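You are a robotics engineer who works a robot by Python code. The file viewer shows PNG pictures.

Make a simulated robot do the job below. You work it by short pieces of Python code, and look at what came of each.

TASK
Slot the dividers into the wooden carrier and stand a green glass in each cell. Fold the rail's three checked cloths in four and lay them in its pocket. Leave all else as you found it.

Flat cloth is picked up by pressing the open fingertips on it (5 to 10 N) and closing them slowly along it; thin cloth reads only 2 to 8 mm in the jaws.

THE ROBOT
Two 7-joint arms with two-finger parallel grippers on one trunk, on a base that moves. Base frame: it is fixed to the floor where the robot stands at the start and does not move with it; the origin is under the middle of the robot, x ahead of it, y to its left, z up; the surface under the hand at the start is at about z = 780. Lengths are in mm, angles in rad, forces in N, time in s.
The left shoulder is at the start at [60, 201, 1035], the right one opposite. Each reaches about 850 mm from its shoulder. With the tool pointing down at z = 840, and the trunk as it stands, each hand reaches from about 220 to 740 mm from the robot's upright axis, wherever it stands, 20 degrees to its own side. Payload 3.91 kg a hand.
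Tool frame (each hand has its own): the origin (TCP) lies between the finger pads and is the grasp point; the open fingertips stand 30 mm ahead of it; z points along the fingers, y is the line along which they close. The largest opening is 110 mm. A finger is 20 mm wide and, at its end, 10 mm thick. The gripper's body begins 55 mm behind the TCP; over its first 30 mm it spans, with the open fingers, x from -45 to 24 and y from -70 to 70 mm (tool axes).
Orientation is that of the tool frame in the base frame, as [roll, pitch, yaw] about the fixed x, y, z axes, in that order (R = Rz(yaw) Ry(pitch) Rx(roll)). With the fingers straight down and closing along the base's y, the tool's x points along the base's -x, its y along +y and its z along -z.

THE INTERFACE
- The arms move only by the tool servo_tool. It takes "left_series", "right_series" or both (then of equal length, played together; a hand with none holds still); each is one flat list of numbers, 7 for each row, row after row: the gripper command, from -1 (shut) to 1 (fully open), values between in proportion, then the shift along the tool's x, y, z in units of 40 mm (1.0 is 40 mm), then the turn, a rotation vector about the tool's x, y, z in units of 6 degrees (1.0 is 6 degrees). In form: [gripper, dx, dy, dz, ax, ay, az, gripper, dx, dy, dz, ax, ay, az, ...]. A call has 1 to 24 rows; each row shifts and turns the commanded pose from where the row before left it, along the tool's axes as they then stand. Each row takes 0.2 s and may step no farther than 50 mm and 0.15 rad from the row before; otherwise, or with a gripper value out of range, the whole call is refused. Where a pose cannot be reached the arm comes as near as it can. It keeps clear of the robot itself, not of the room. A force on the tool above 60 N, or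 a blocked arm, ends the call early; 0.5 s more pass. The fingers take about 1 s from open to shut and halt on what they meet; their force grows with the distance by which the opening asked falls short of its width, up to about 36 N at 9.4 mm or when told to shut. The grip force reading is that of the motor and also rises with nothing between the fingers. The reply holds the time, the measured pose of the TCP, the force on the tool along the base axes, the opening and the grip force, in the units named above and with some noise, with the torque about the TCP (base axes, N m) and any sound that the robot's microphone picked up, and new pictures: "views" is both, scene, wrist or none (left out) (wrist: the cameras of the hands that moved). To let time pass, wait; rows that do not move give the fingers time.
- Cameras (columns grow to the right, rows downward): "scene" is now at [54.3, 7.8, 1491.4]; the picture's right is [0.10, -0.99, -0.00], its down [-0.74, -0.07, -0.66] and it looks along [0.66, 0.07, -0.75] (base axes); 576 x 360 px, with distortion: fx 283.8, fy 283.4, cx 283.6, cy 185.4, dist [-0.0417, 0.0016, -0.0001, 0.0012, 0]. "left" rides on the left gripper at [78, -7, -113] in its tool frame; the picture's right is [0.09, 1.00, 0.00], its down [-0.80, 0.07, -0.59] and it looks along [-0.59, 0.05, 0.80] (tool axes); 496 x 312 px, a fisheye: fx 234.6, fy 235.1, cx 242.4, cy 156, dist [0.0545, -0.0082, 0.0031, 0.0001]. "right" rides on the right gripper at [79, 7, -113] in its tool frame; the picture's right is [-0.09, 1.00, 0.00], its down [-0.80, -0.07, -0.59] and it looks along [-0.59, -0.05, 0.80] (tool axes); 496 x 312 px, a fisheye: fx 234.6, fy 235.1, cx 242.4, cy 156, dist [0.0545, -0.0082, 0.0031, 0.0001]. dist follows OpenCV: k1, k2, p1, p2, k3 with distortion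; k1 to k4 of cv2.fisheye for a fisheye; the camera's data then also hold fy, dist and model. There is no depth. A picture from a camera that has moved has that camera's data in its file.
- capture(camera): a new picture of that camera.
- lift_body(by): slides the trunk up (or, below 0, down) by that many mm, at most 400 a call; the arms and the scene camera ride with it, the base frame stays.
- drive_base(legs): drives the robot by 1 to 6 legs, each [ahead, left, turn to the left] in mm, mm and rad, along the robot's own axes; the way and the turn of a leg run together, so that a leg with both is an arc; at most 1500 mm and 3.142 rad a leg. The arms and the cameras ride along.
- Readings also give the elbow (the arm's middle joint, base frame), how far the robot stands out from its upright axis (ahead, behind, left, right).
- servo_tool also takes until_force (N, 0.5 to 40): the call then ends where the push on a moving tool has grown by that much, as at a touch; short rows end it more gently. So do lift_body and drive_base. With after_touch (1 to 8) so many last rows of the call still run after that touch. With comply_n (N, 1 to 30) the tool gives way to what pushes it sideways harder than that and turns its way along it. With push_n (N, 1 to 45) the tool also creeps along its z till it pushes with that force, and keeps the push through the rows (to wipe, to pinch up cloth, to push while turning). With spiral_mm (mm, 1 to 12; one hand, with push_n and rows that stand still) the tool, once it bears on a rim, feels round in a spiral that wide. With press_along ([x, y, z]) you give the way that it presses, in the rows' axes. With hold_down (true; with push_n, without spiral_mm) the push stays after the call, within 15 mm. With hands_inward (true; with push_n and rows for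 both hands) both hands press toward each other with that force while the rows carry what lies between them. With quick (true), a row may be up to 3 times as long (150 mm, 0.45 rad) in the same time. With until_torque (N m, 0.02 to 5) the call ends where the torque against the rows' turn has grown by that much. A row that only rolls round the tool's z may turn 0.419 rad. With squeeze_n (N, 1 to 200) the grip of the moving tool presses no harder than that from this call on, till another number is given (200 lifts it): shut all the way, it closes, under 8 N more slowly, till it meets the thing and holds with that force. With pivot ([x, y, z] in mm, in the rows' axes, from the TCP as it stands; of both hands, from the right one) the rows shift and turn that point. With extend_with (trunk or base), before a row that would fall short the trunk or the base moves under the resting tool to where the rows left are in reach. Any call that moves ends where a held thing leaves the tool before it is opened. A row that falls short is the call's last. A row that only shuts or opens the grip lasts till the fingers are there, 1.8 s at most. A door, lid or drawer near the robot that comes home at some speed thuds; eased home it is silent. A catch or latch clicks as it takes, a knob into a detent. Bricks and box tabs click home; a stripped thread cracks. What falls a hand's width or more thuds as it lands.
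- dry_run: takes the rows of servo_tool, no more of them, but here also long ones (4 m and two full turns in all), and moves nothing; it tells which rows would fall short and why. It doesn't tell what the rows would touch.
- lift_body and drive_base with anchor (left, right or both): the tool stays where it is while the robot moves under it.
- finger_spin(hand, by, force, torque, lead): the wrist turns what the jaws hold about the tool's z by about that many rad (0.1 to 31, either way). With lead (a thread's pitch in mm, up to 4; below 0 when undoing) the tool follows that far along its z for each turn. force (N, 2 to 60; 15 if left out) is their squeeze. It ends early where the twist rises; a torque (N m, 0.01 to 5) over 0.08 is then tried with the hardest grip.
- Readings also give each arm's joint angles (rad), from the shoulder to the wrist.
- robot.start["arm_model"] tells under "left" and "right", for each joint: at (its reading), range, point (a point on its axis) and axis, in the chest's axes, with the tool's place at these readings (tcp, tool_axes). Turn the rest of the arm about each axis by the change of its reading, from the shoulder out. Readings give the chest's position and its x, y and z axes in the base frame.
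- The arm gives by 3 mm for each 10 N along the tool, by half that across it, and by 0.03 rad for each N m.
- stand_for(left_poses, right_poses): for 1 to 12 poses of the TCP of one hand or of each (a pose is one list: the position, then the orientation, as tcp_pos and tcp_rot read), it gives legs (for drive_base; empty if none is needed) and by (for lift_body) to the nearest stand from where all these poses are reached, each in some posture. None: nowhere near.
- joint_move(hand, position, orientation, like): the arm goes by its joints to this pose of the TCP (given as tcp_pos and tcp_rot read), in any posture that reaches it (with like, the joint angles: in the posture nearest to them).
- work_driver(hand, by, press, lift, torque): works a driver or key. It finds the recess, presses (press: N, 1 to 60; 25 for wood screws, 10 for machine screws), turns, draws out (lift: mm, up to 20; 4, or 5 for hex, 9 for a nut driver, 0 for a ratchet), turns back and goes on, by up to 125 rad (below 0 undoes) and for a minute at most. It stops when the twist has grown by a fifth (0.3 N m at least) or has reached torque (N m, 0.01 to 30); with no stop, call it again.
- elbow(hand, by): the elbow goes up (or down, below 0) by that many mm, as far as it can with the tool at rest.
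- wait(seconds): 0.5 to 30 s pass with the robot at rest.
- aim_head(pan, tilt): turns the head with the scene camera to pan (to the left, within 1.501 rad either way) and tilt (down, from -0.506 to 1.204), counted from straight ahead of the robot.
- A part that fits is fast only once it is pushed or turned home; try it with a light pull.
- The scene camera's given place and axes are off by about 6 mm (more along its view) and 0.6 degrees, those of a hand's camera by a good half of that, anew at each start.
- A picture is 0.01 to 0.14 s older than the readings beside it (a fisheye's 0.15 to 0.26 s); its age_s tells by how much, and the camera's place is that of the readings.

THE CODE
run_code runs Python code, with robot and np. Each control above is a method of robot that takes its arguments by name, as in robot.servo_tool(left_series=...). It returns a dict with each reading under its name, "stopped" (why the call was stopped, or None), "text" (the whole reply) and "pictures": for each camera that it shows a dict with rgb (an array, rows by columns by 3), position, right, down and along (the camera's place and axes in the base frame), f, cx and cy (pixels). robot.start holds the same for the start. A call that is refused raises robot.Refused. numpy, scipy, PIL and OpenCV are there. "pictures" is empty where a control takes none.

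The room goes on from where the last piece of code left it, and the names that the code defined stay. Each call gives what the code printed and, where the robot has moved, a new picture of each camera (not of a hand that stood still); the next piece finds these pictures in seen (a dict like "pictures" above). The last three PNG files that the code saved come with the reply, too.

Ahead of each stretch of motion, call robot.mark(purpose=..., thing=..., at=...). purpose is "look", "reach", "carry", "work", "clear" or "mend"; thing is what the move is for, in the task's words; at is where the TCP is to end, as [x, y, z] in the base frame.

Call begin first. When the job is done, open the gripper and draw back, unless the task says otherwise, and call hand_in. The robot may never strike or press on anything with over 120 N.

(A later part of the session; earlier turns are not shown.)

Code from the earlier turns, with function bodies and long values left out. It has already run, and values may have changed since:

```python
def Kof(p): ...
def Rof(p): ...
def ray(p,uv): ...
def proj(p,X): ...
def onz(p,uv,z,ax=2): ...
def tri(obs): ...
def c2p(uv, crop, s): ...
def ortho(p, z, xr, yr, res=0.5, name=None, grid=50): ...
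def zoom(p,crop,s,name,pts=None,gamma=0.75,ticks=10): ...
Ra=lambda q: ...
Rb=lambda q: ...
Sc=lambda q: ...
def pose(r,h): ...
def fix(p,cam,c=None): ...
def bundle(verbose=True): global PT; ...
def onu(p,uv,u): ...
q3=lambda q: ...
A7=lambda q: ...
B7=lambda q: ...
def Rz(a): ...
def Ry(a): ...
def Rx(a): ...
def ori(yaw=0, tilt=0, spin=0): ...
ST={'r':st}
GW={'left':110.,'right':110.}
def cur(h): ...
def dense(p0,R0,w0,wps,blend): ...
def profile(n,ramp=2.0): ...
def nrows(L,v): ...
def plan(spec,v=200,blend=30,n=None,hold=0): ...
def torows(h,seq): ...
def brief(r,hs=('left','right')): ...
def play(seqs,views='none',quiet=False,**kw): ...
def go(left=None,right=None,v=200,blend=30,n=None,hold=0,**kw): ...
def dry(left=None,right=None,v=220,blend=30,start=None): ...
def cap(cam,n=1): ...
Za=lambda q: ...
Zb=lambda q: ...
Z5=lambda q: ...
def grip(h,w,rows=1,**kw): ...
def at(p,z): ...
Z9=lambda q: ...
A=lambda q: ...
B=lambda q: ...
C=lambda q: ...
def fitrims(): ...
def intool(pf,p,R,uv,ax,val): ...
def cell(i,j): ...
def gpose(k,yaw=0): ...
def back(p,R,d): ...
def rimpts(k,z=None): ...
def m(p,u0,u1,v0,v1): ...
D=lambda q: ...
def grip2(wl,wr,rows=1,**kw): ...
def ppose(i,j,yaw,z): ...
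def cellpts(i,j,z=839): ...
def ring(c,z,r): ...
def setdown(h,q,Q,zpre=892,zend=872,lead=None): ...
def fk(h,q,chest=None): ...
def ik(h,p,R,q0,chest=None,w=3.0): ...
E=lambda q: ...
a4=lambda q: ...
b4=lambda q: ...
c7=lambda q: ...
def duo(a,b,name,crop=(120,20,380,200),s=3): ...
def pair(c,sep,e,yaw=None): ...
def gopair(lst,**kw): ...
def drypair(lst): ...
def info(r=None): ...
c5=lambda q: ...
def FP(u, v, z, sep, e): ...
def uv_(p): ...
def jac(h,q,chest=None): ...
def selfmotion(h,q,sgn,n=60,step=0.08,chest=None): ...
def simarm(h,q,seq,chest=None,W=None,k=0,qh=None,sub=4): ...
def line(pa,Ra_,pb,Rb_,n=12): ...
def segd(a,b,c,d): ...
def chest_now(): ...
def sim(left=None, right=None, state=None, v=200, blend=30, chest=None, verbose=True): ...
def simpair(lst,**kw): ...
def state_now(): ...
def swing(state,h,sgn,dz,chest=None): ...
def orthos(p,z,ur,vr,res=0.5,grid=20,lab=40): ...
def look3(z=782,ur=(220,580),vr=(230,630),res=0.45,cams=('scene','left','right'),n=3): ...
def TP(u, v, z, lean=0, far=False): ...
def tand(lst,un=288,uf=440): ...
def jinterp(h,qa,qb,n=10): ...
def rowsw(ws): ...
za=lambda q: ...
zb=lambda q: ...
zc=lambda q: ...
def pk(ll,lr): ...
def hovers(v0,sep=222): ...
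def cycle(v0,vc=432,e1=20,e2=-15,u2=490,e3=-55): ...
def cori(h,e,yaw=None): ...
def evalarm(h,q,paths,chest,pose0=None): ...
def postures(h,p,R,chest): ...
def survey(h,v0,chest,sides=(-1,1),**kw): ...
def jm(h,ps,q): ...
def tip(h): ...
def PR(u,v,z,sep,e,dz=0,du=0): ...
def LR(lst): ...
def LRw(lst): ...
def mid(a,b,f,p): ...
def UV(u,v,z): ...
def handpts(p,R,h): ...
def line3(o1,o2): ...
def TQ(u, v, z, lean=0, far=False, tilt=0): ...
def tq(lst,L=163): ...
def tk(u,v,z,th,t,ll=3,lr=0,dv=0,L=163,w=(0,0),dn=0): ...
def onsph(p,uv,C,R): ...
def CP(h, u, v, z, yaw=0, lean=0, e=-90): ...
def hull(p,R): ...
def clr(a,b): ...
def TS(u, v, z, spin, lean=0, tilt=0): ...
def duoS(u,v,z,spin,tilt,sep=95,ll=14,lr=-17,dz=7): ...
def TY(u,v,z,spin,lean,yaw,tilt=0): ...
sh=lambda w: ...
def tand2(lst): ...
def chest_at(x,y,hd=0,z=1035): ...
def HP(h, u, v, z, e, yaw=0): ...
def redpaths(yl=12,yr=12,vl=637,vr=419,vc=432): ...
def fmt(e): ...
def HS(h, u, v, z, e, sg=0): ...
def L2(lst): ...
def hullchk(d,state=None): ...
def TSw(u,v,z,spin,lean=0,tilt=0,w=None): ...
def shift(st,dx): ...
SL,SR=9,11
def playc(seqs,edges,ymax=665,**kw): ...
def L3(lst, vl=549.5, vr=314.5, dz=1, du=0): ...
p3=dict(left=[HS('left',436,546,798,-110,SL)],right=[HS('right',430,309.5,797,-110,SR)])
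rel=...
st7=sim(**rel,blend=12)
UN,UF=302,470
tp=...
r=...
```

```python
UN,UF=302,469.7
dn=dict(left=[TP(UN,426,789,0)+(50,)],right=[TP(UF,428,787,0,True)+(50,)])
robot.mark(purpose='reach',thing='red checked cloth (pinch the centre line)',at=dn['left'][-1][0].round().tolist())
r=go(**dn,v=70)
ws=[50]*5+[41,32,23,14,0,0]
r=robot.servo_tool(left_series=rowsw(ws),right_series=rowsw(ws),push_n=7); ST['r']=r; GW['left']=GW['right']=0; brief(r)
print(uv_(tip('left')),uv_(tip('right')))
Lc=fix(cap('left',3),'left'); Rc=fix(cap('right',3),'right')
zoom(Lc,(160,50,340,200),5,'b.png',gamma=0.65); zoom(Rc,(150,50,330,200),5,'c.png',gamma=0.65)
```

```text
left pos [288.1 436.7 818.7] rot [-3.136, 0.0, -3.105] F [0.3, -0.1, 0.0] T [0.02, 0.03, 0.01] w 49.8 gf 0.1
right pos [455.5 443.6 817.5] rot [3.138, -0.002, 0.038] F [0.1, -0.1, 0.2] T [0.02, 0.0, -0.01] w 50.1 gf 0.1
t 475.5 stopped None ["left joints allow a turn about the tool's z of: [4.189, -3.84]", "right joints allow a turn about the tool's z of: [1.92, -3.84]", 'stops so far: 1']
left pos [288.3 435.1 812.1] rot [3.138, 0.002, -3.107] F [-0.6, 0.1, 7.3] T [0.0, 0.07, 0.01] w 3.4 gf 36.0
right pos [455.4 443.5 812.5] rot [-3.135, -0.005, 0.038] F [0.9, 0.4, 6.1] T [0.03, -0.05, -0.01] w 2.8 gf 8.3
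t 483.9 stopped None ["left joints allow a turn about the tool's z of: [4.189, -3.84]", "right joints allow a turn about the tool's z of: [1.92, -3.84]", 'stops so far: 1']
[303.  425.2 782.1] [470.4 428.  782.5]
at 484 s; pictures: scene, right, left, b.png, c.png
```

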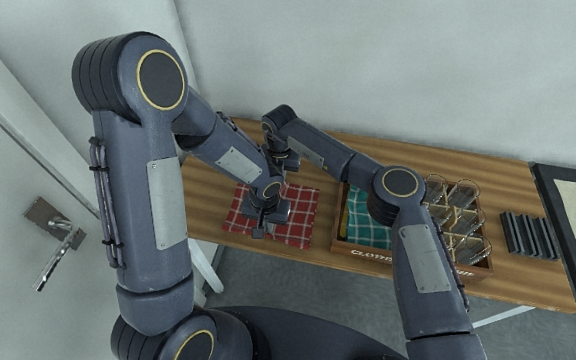

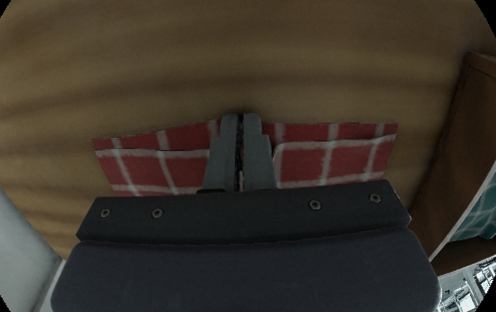

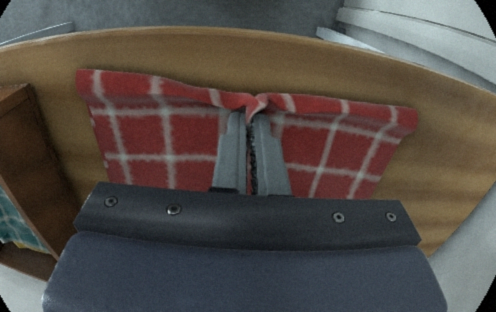

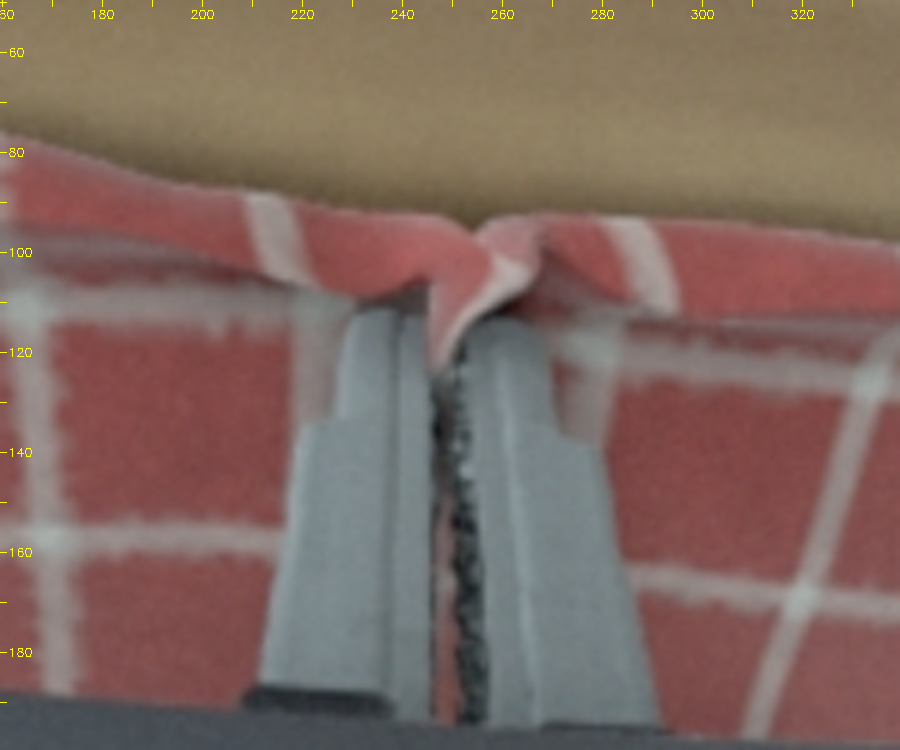

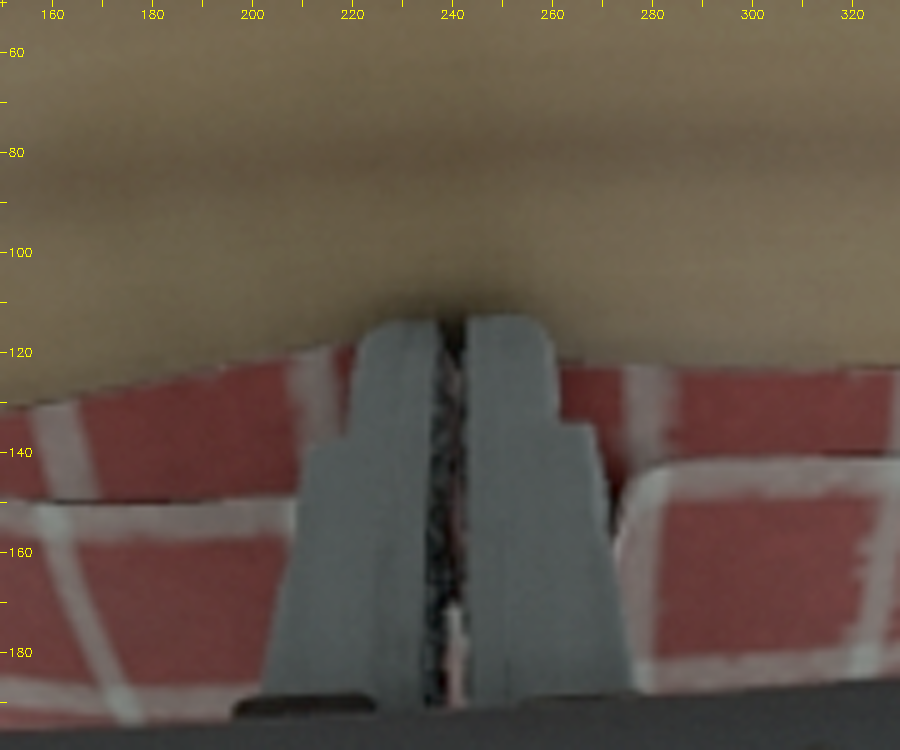

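```python
UN,UF=303,470
up=tand2([(0,427,875,1,-1,0)])
robot.mark(purpose='work',thing='red checked cloth (second fold: lift by the centre line)',at=up['left'][-1][0].round().tolist())
r=go(**up,v=90)
S=fix(cap('scene',2),'scene'); Lc=fix(cap('left',2),'left'); Rc=fix(cap('right',2),'right')
zoom(S,(200,140,360,270),6,'a.png'); zoom(Lc,(120,30,380,200),4,'b.png',gamma=0.65); zoom(Rc,(110,30,370,200),4,'c.png',gamma=0.65)
```

```text
left pos [287.8 438.2 902.9] rot [-3.117, -0.003, -3.107] F [0.0, -0.1, -0.1] T [0.03, 0.02, 0.0] w 3.4 gf 35.6
right pos [454.7 444.3 902. ] rot [-3.129, -0.002, 0.038] F [0.3, -0.3, -0.4] T [0.04, 0.03, -0.02] w 2.8 gf 8.4
t 485.8 stopped None ["left joints allow a turn about the tool's z of: [4.189, -3.84]", "right joints allow a turn about the tool's z of: [2.094, -3.84]", 'stops so far: 1']
at 486 s; pictures: scene, right, left, a.png, b.png, c.png
```

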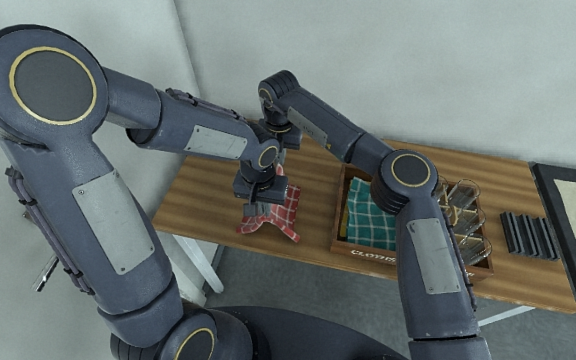

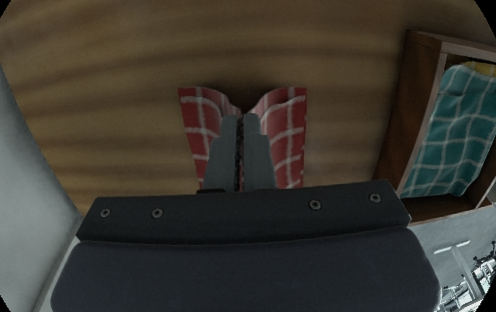

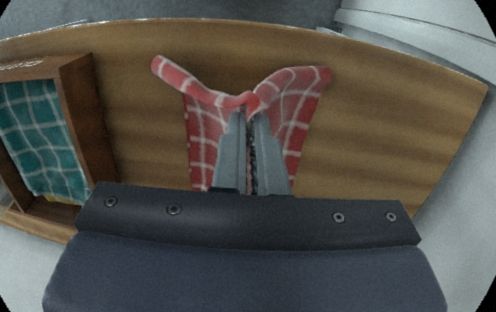

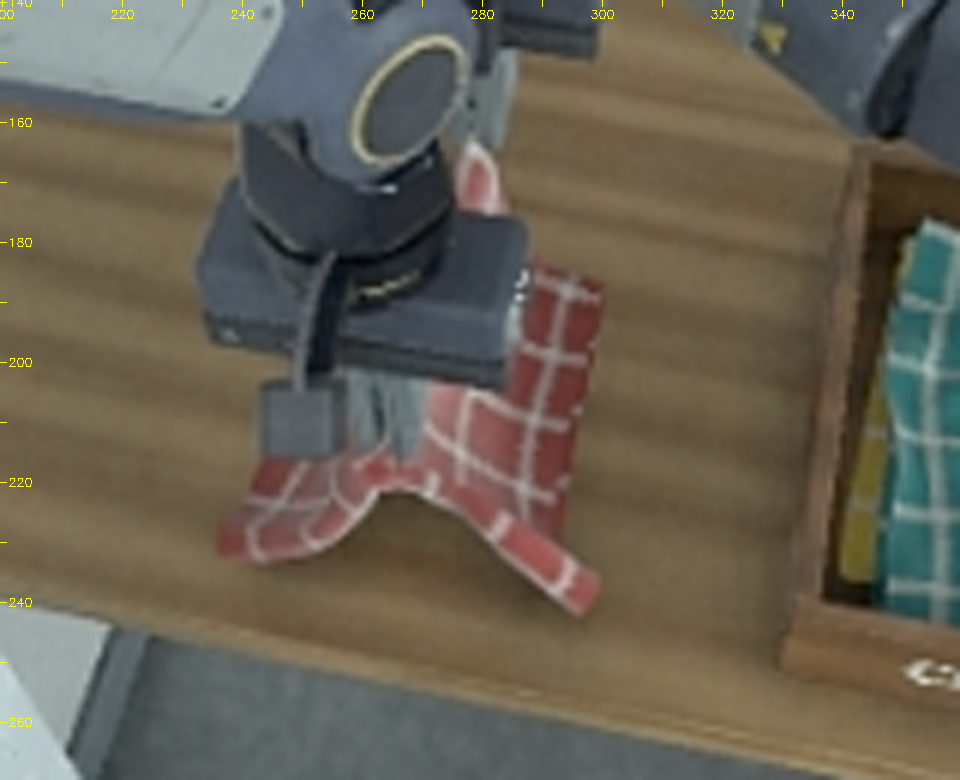

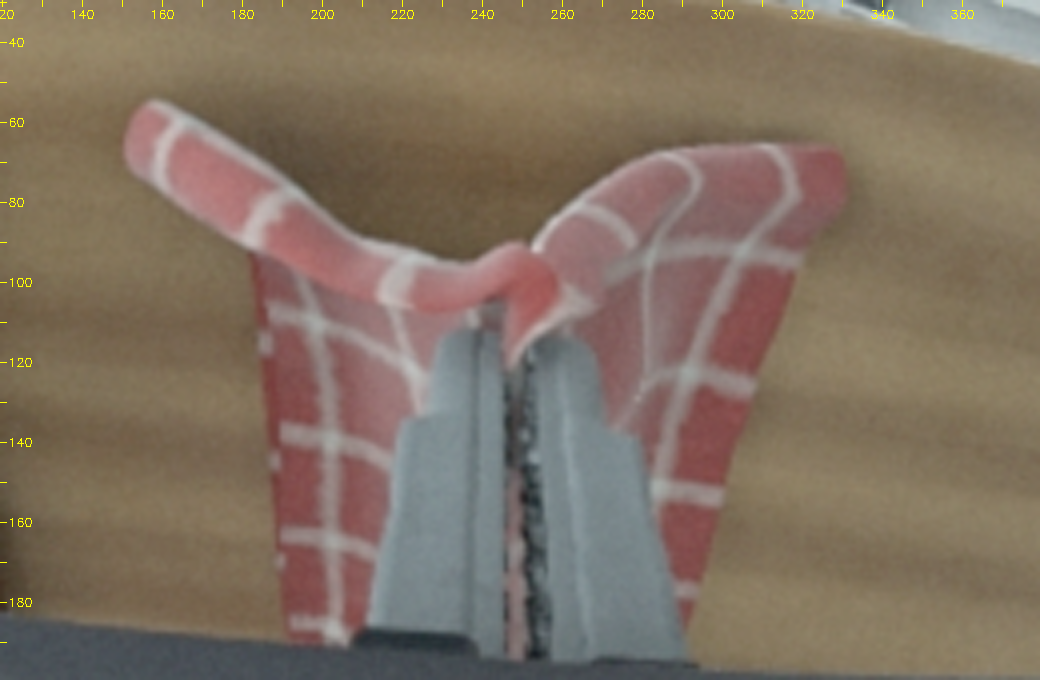

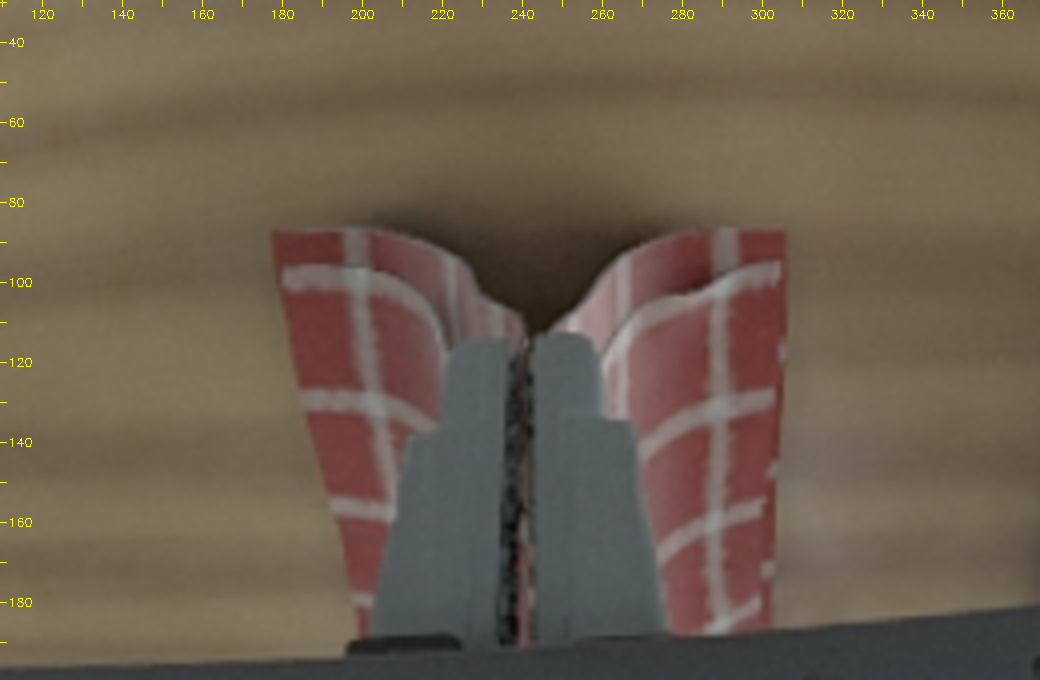

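```python
up=tand2([(2,427,930,2,-1,0),(8,398,955,6,-3,0)])
sim(**up); r=dry(**up)
if 'every row' in r['text']:
    robot.mark(purpose='work',thing='red checked cloth (second fold)',at=up['left'][-1][0].round().tolist())
    r=go(**up,v=90); info()
S=fix(cap('scene',2),'scene'); Lc=fix(cap('left',2),'left'); Rc=fix(cap('right',2),'right')
zoom(S,(220,140,420,270),5,'a.png'); zoom(Lc,(60,20,340,200),4,'b.png',gamma=0.65); zoom(Rc,(160,20,440,200),4,'c.png',gamma=0.65)
```

```text
l q [-0.18, 0.29, 0.13, 1.96, -0.33, 0.99, 0.54] minmargin 0.58 j4 E [65.0, 575.0, 1344.0] Ey[568,575] Ezmin 1334 Exmax 97 W [295.0, 432.0, 1189.0] dqmax 0.09 err 2
  r q [-0.33, 1.4, 1.22, 0.67, 1.78, -1.74, 0.91] minmargin 0.27 j6 E [282.0, 158.0, 1126.0] Ey[157,187] Ezmin 1091 Exmax 283 W [463.0, 403.0, 1191.0] dqmax 0.05 err 2
  arms apart 140, rows 5
every row is in reach
left pos [297.2 408.5 984.7] rot [-3.04, 0.002, -3.107] F [0.3, 0.1, -0.2] T [0.01, 0.03, 0.0] w 3.4 gf 36.3
right pos [464.6 414.4 985.1] rot [-3.091, 0.002, 0.03] F [-0.4, 0.1, 0.1] T [-0.01, -0.06, 0.0] w 2.8 gf 8.7
t 487.9 stopped None ["left joints allow a turn about the tool's z of: [4.189, -2.618]", "right joints allow a turn about the tool's z of: [2.094, -3.84]", 'stops so far: 1']
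J [-0.194, 0.288, 0.12, 1.958, -0.328, 0.993, 0.545] [-0.339, 1.4, 1.216, 0.661, 1.784, -1.74, 0.909] E [64.0, 572.0, 1345.0] [281.0, 158.0, 1127.0] base [-91.8, 274.8, -0.014] out [660.0, 290.0, 370.0, 290.0] chest [-90.2, 279.2, 1034.2]
at 489 s; pictures: scene, right, left, a.png, b.png, c.png
```

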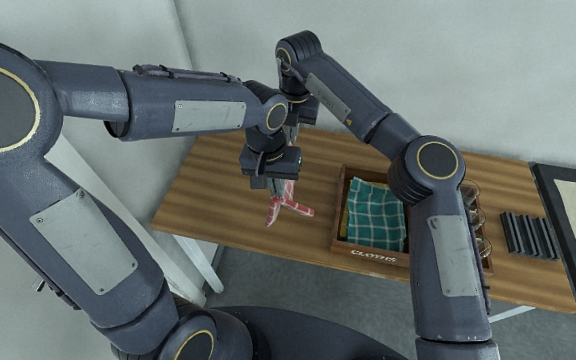

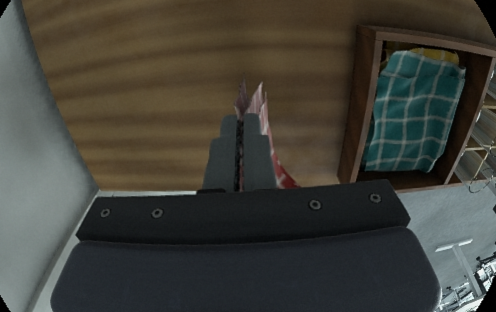

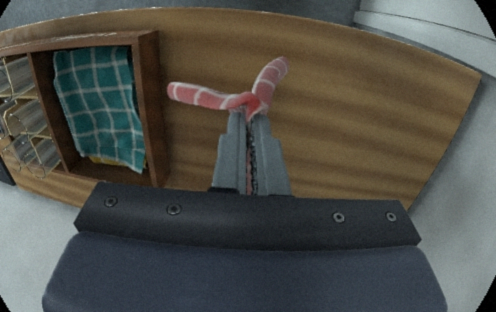

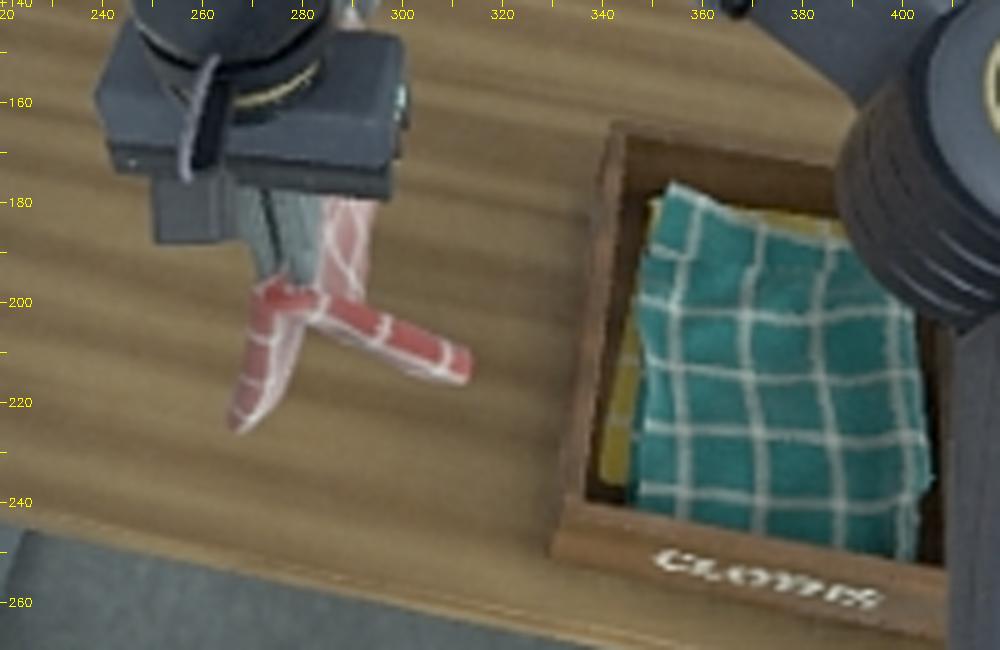

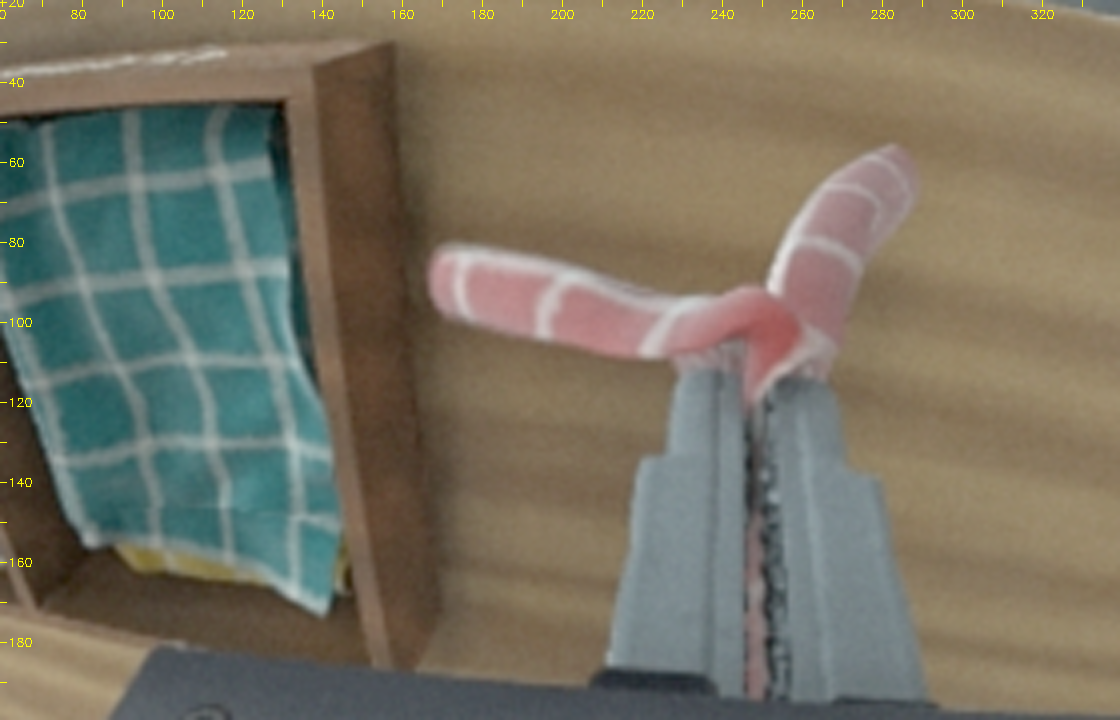

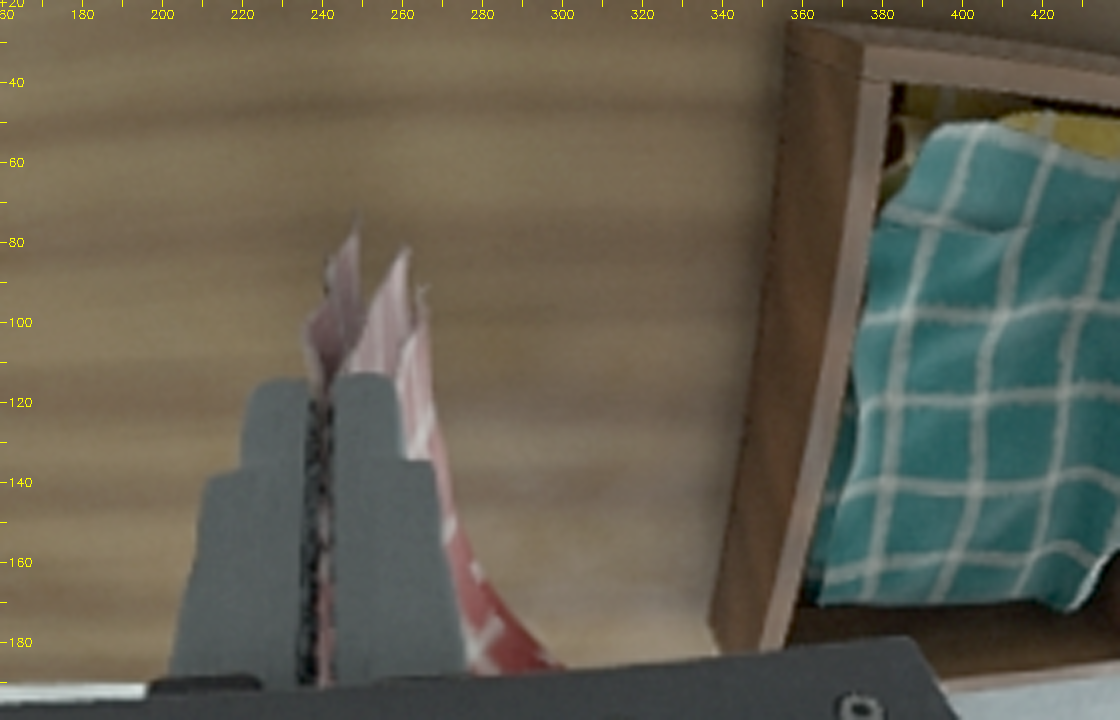

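```python
pts={'nearR':[(S,(313.5,212.5)),(Lc,(167.5,89))],'nearRs1':[(S,(309.5,211.5)),(Lc,(174.5,89))],'nearRs2':[(S,(296.3,205.3)),(Lc,(197,96))],'nearL':[(S,(266.5,225.5)),(Lc,(284.5,57.5))],'apex':[(S,(274.5,197.5)),(Lc,(250,100))]}
for k,o in pts.items():
    X_,e=tri(o); print(k,uv_(X_).round(1),e)
print(uv_(tip('left')),uv_(tip('right')))
for px in ((248.5,74),(260.7,81.5),(265.5,91)): print(px,uv_(onz(Rc,px,832)).round())
```

```text
nearR [318.5 309.7 886.9] [0.31, 0.75]
nearRs1 [315.7 319.4 892.5] [0.37, 0.92]
nearRs2 [307.8 350.7 922.6] [0.36, 1.01]
nearL [286.9 421.3 836.1] [0.48, 1.12]
apex [283.8 395.2 976.4] [0.69, 2.7]
[311.  395.1 954.9] [478.4 399.9 955.1]
(248.5, 74) [478. 399. 832.]
(260.7, 81.5) [468. 385. 832.]
(265.5, 91) [456. 380. 832.]
at 489 s; pictures: none, as the robot has not moved
```

```python
c1=tand2([(18,360,903,8,-3,0),(24,310,896,8,-3,0),(24,232,898,8,-3,0)])
st=sim(**c1); hullchk(c1)
c2=tand2([(24,150,876,8,0,0),(24,112,846,8,2,0),(24,97,833,8,2,0)]); sim(**c2,state=st); hullchk(c2,st)
r=dry(left=c1['left']+c2['left'],right=c1['right']+c2['right'])
if 'every row' in r['text']:
    robot.mark(purpose='carry',thing='red checked cloth (into the pocket)',at=c2['left'][-1][0].round().tolist())
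    r=go(**c1,v=80); info()
S=fix(cap('scene',2),'scene'); Lc=fix(cap('left',2),'left'); Rc=fix(cap('right',2),'right')
zoom(S,(250,140,450,270),5,'a.png'); zoom(Lc,(120,20,400,200),4,'b.png',gamma=0.65); zoom(Rc,(100,20,380,200),4,'c.png',gamma=0.65)
```

```text
l q [-0.47, 0.69, 0.14, 1.76, -0.36, 0.84, 0.89] minmargin 0.68 j4 E [162.0, 477.0, 1312.0] Ey[476,569] Ezmin 1312 Exmax 161 W [316.0, 274.0, 1132.0] dqmax 0.09 err 2
  r q [0.15, 1.3, 1.23, 1.12, 1.78, -1.63, 0.85] minmargin 0.29 j6 E [288.0, -2.0, 1102.0] Ey[-2,147] Ezmin 1099 Exmax 297 W [484.0, 238.0, 1133.0] dqmax 0.10 err 2
  arms apart 151, rows 7
  hands clr min 74 at 0 / 7 vmax 473 umax 594 zmin 892
  l q [-0.67, 1.07, 0.12, 1.43, -0.37, 0.82, 1.06] minmargin 0.92 j4 E [201.0, 362.0, 1250.0] Ey[361,465] Ezmin 1250 Exmax 201 W [321.0, 139.0, 1067.0] dqmax 0.10 err 2
  r q [0.44, 1.28, 1.17, 1.26, 1.7, -1.56, 0.71] minmargin 0.38 j6 E [258.0, -87.0, 1080.0] Ey[-86,-12] Ezmin 1079 Exmax 285 W [488.0, 124.0, 1069.0] dqmax 0.07 err 2
  arms apart 124, rows 6
  hands clr min 72 at 3 / 6 vmax 307 umax 594 zmin 828
every row is in reach
left pos [319.1 245.7 927.2] rot [-3.005, 0.004, -3.107] F [0.0, 0.1, -0.3] T [0.05, -0.01, -0.01] w 3.4 gf 36.2
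right pos [486.4 248.2 927.4] rot [-3.093, 0.002, 0.03] F [-0.3, 0.0, -0.1] T [0.02, -0.05, -0.01] w 2.8 gf 8.1
t 493.5 stopped None ["left joints allow a turn about the tool's z of: [4.363, -3.316]", "right joints allow a turn about the tool's z of: [2.094, -3.84]", 'stops so far: 1']
J [-0.48, 0.689, 0.126, 1.763, -0.36, 0.836, 0.883] [0.148, 1.306, 1.237, 1.114, 1.772, -1.639, 0.859] E [160.0, 474.0, 1314.0] [288.0, -2.0, 1101.0] base [-91.8, 274.8, -0.014] out [680.0, 290.0, 300.0, 350.0] chest [-89.9, 278.3, 1034.3]
at 494 s; pictures: scene, right, left, a.png, b.png, c.png
```

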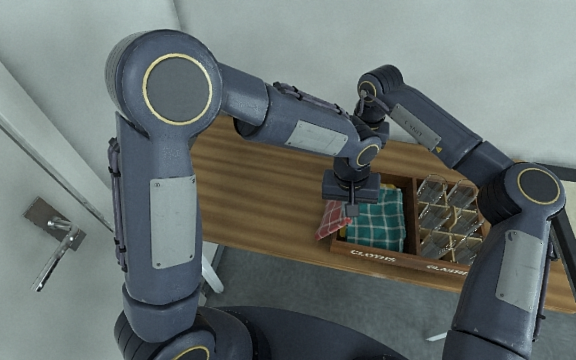

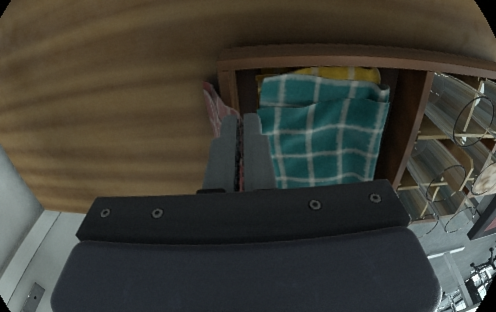

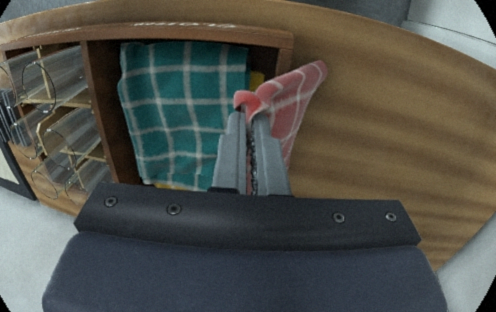

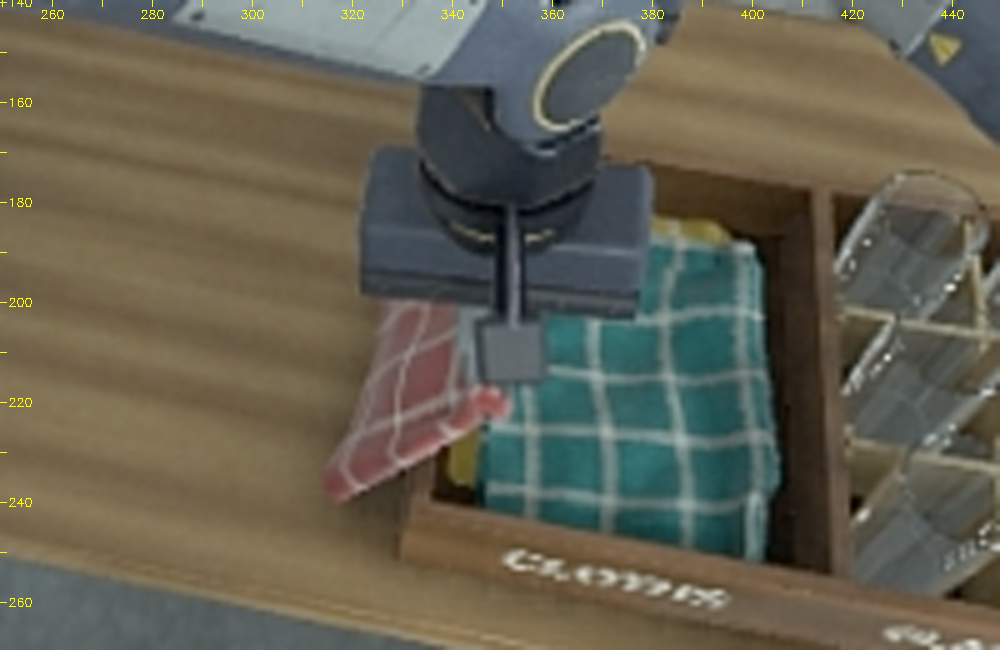

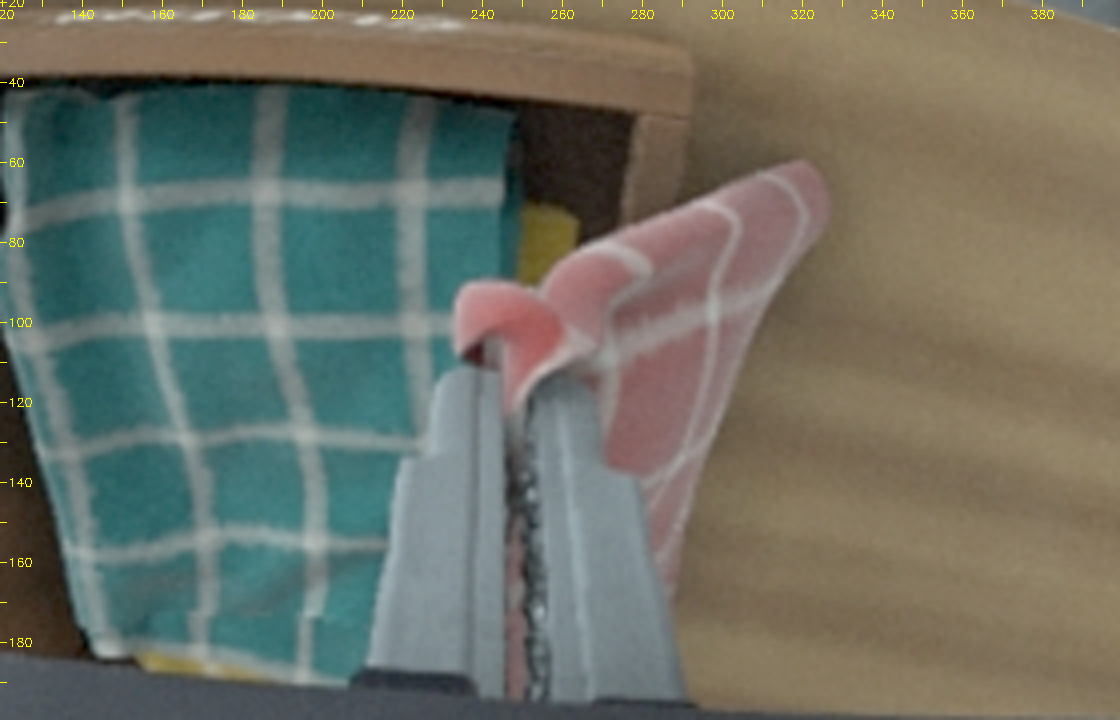

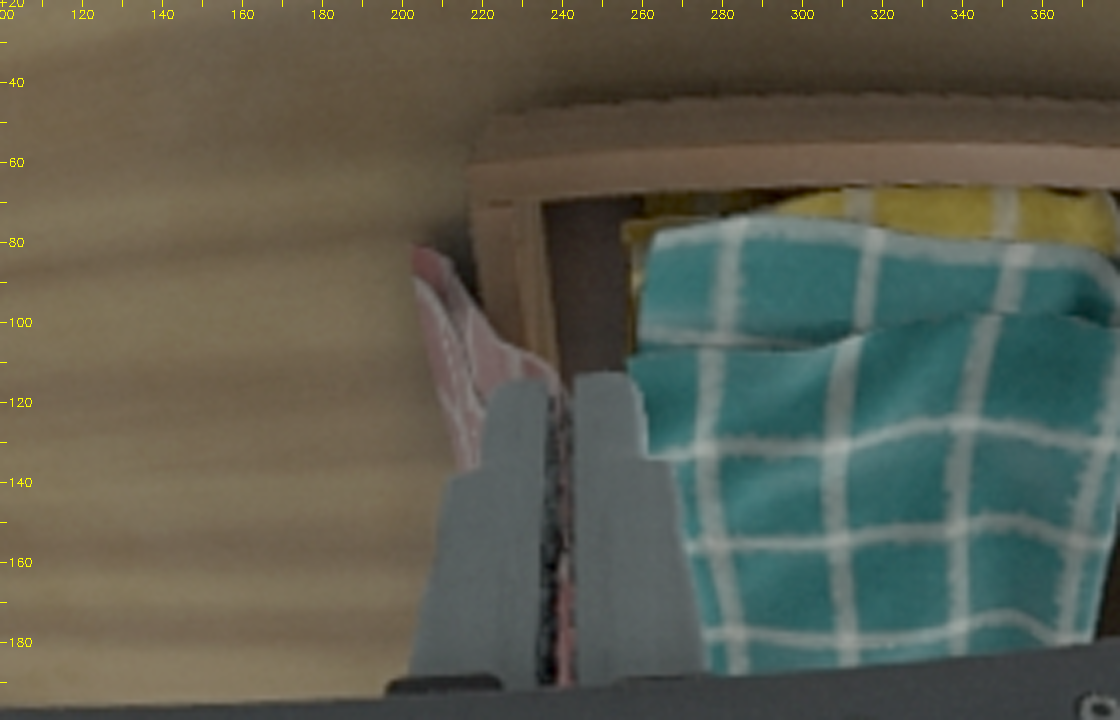

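```python
c2=tand2([(24,160,880,8,0,0)])
robot.mark(purpose='carry',thing='red checked cloth (into the pocket)',at=tand2([(24,97,833,8,2,0)])['left'][-1][0].round().tolist())
r=go(**c2,v=80)
S=fix(cap('scene',2),'scene'); Lc=fix(cap('left',2),'left'); Rc=fix(cap('right',2),'right')
zoom(S,(270,140,470,270),5,'a.png'); zoom(Lc,(140,20,420,200),4,'b.png',gamma=0.65); zoom(Rc,(80,20,360,200),4,'c.png',gamma=0.65)
```

```text
left pos [320.6 173.8 909.5] rot [-2.998, -0.005, -3.107] F [0.1, -0.1, -0.3] T [0.05, 0.01, -0.01] w 3.4 gf 35.8
right pos [487.9 178.2 909.4] rot [-3.135, -0.002, 0.038] F [0.1, 0.1, -0.1] T [0.0, 0.01, 0.0] w 2.8 gf 8.0
t 495.4 stopped None ["left joints allow a turn about the tool's z of: [4.538, -2.967]", "right joints allow a turn about the tool's z of: [2.269, -3.665]", 'stops so far: 1']
at 496 s; pictures: scene, right, left, a.png, b.png, c.png
```

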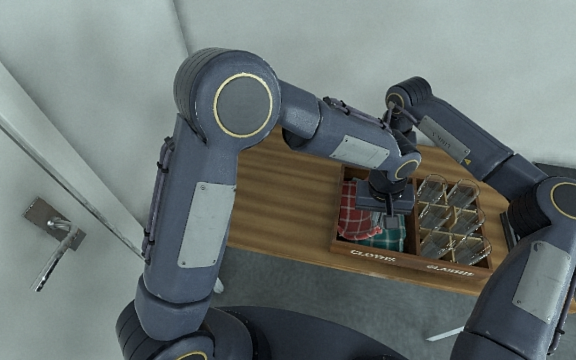

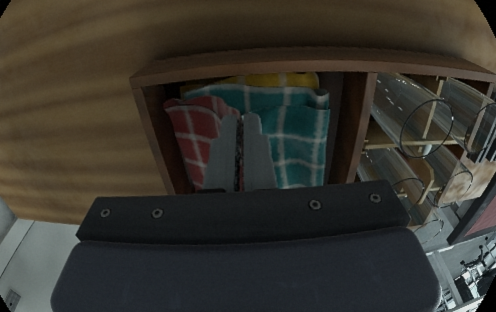

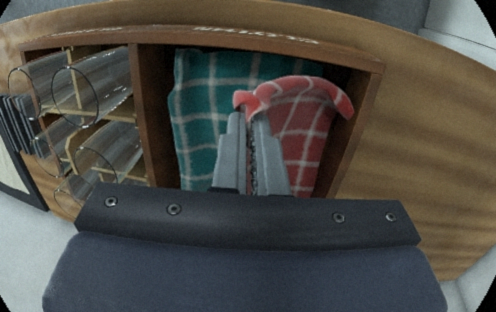

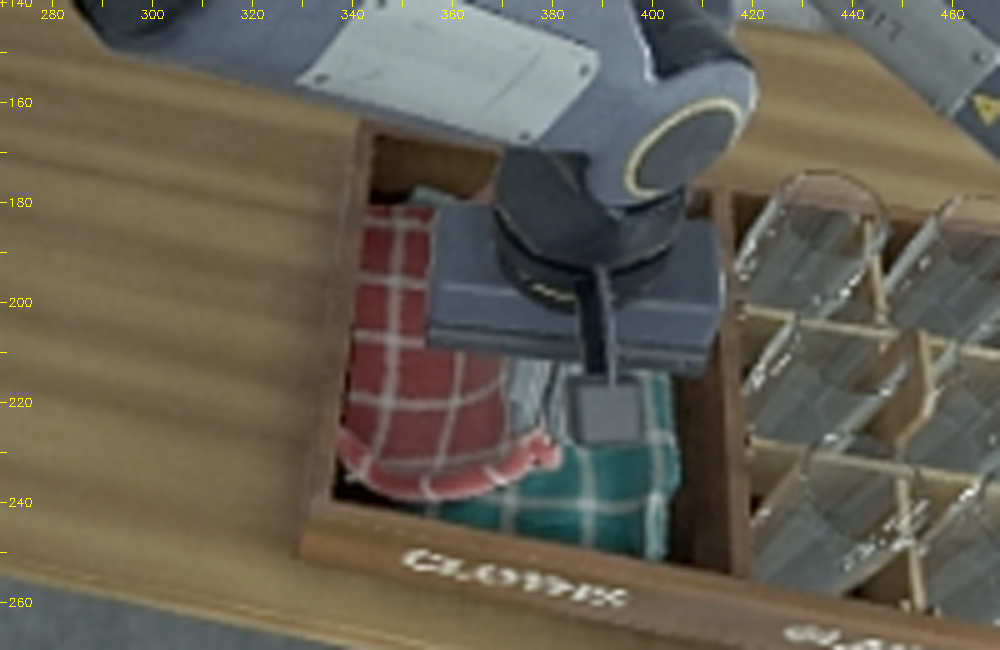

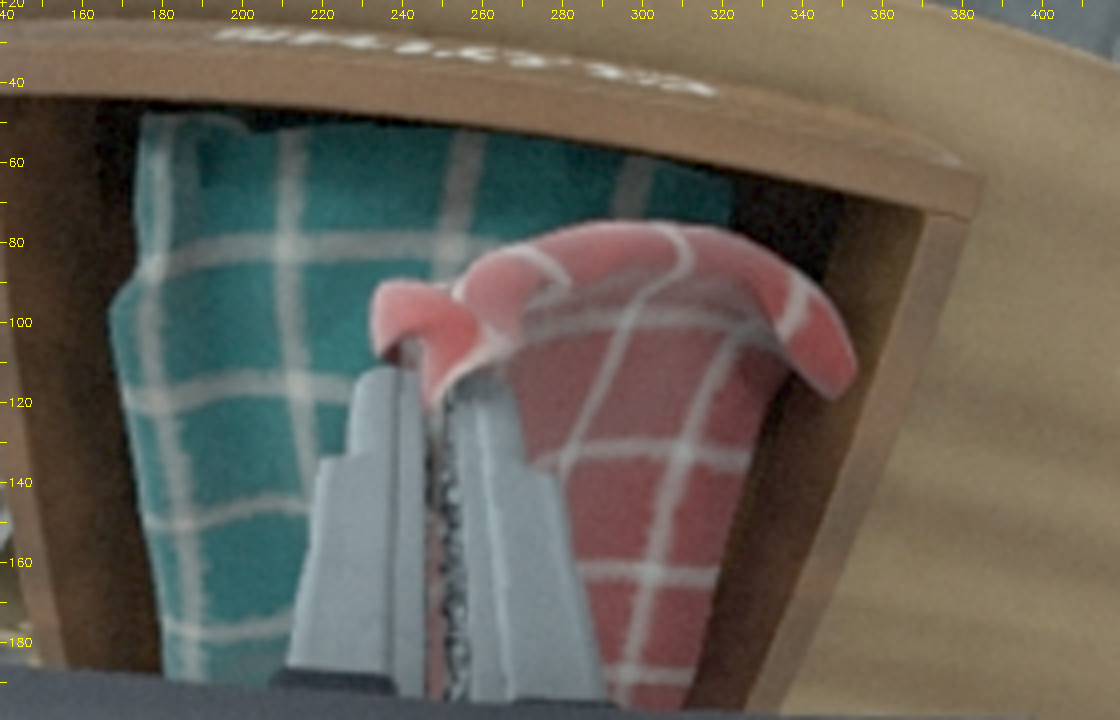

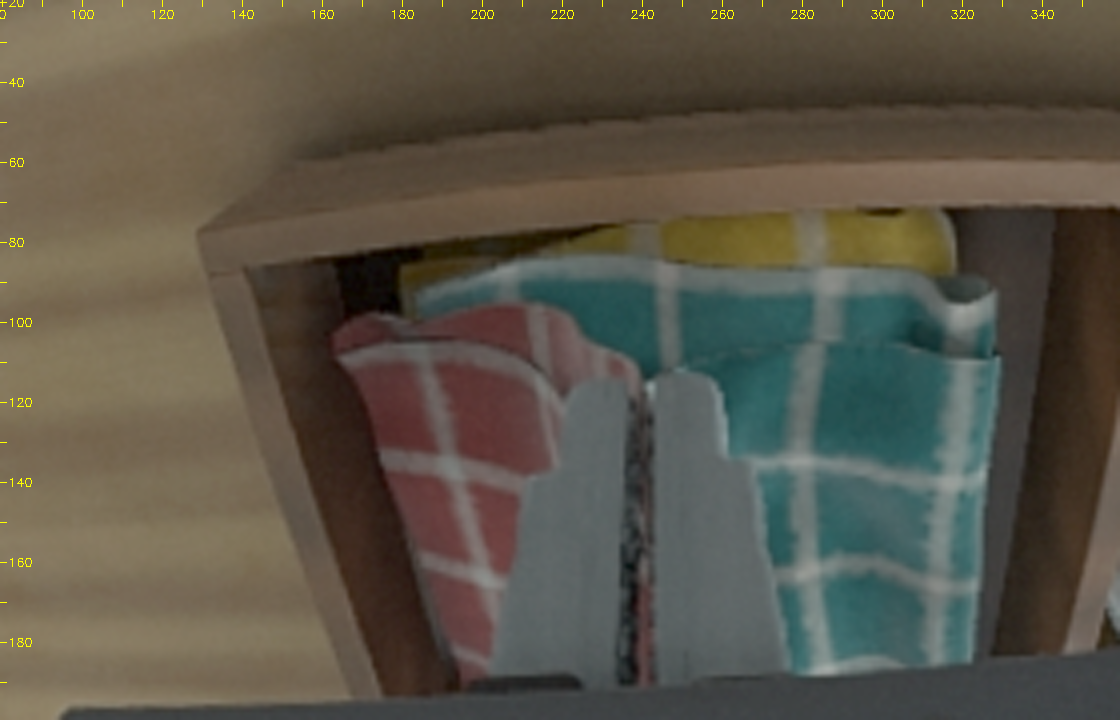

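```python
c3=tand2([(24,115,848,8,2,0),(24,98,833,8,2,0)])
r=go(**c3,v=70)
S=fix(cap('scene',2),'scene'); Lc=fix(cap('left',2),'left'); Rc=fix(cap('right',2),'right')
zoom(S,(290,140,490,270),5,'a.png'); zoom(Lc,(170,20,450,200),4,'b.png',gamma=0.6); zoom(Rc,(50,20,330,200),4,'c.png',gamma=0.6)
```

```text
left pos [323.5 111.3 863.1] rot [-3.004, 0.002, -3.107] F [0.4, 0.2, 0.3] T [0.05, 0.03, -0.01] w 3.4 gf 36.3
right pos [489.9 117.3 863.5] rot [3.109, 0.0, 0.03] F [-0.4, -0.2, 0.1] T [0.06, -0.06, -0.01] w 2.8 gf 8.5
t 503.0 stopped None ["left joints allow a turn about the tool's z of: [4.538, -2.793]", "right joints allow a turn about the tool's z of: [2.269, -3.665]", 'stops so far: 1']
at 503 s; pictures: scene, right, left, a.png, b.png, c.png
```

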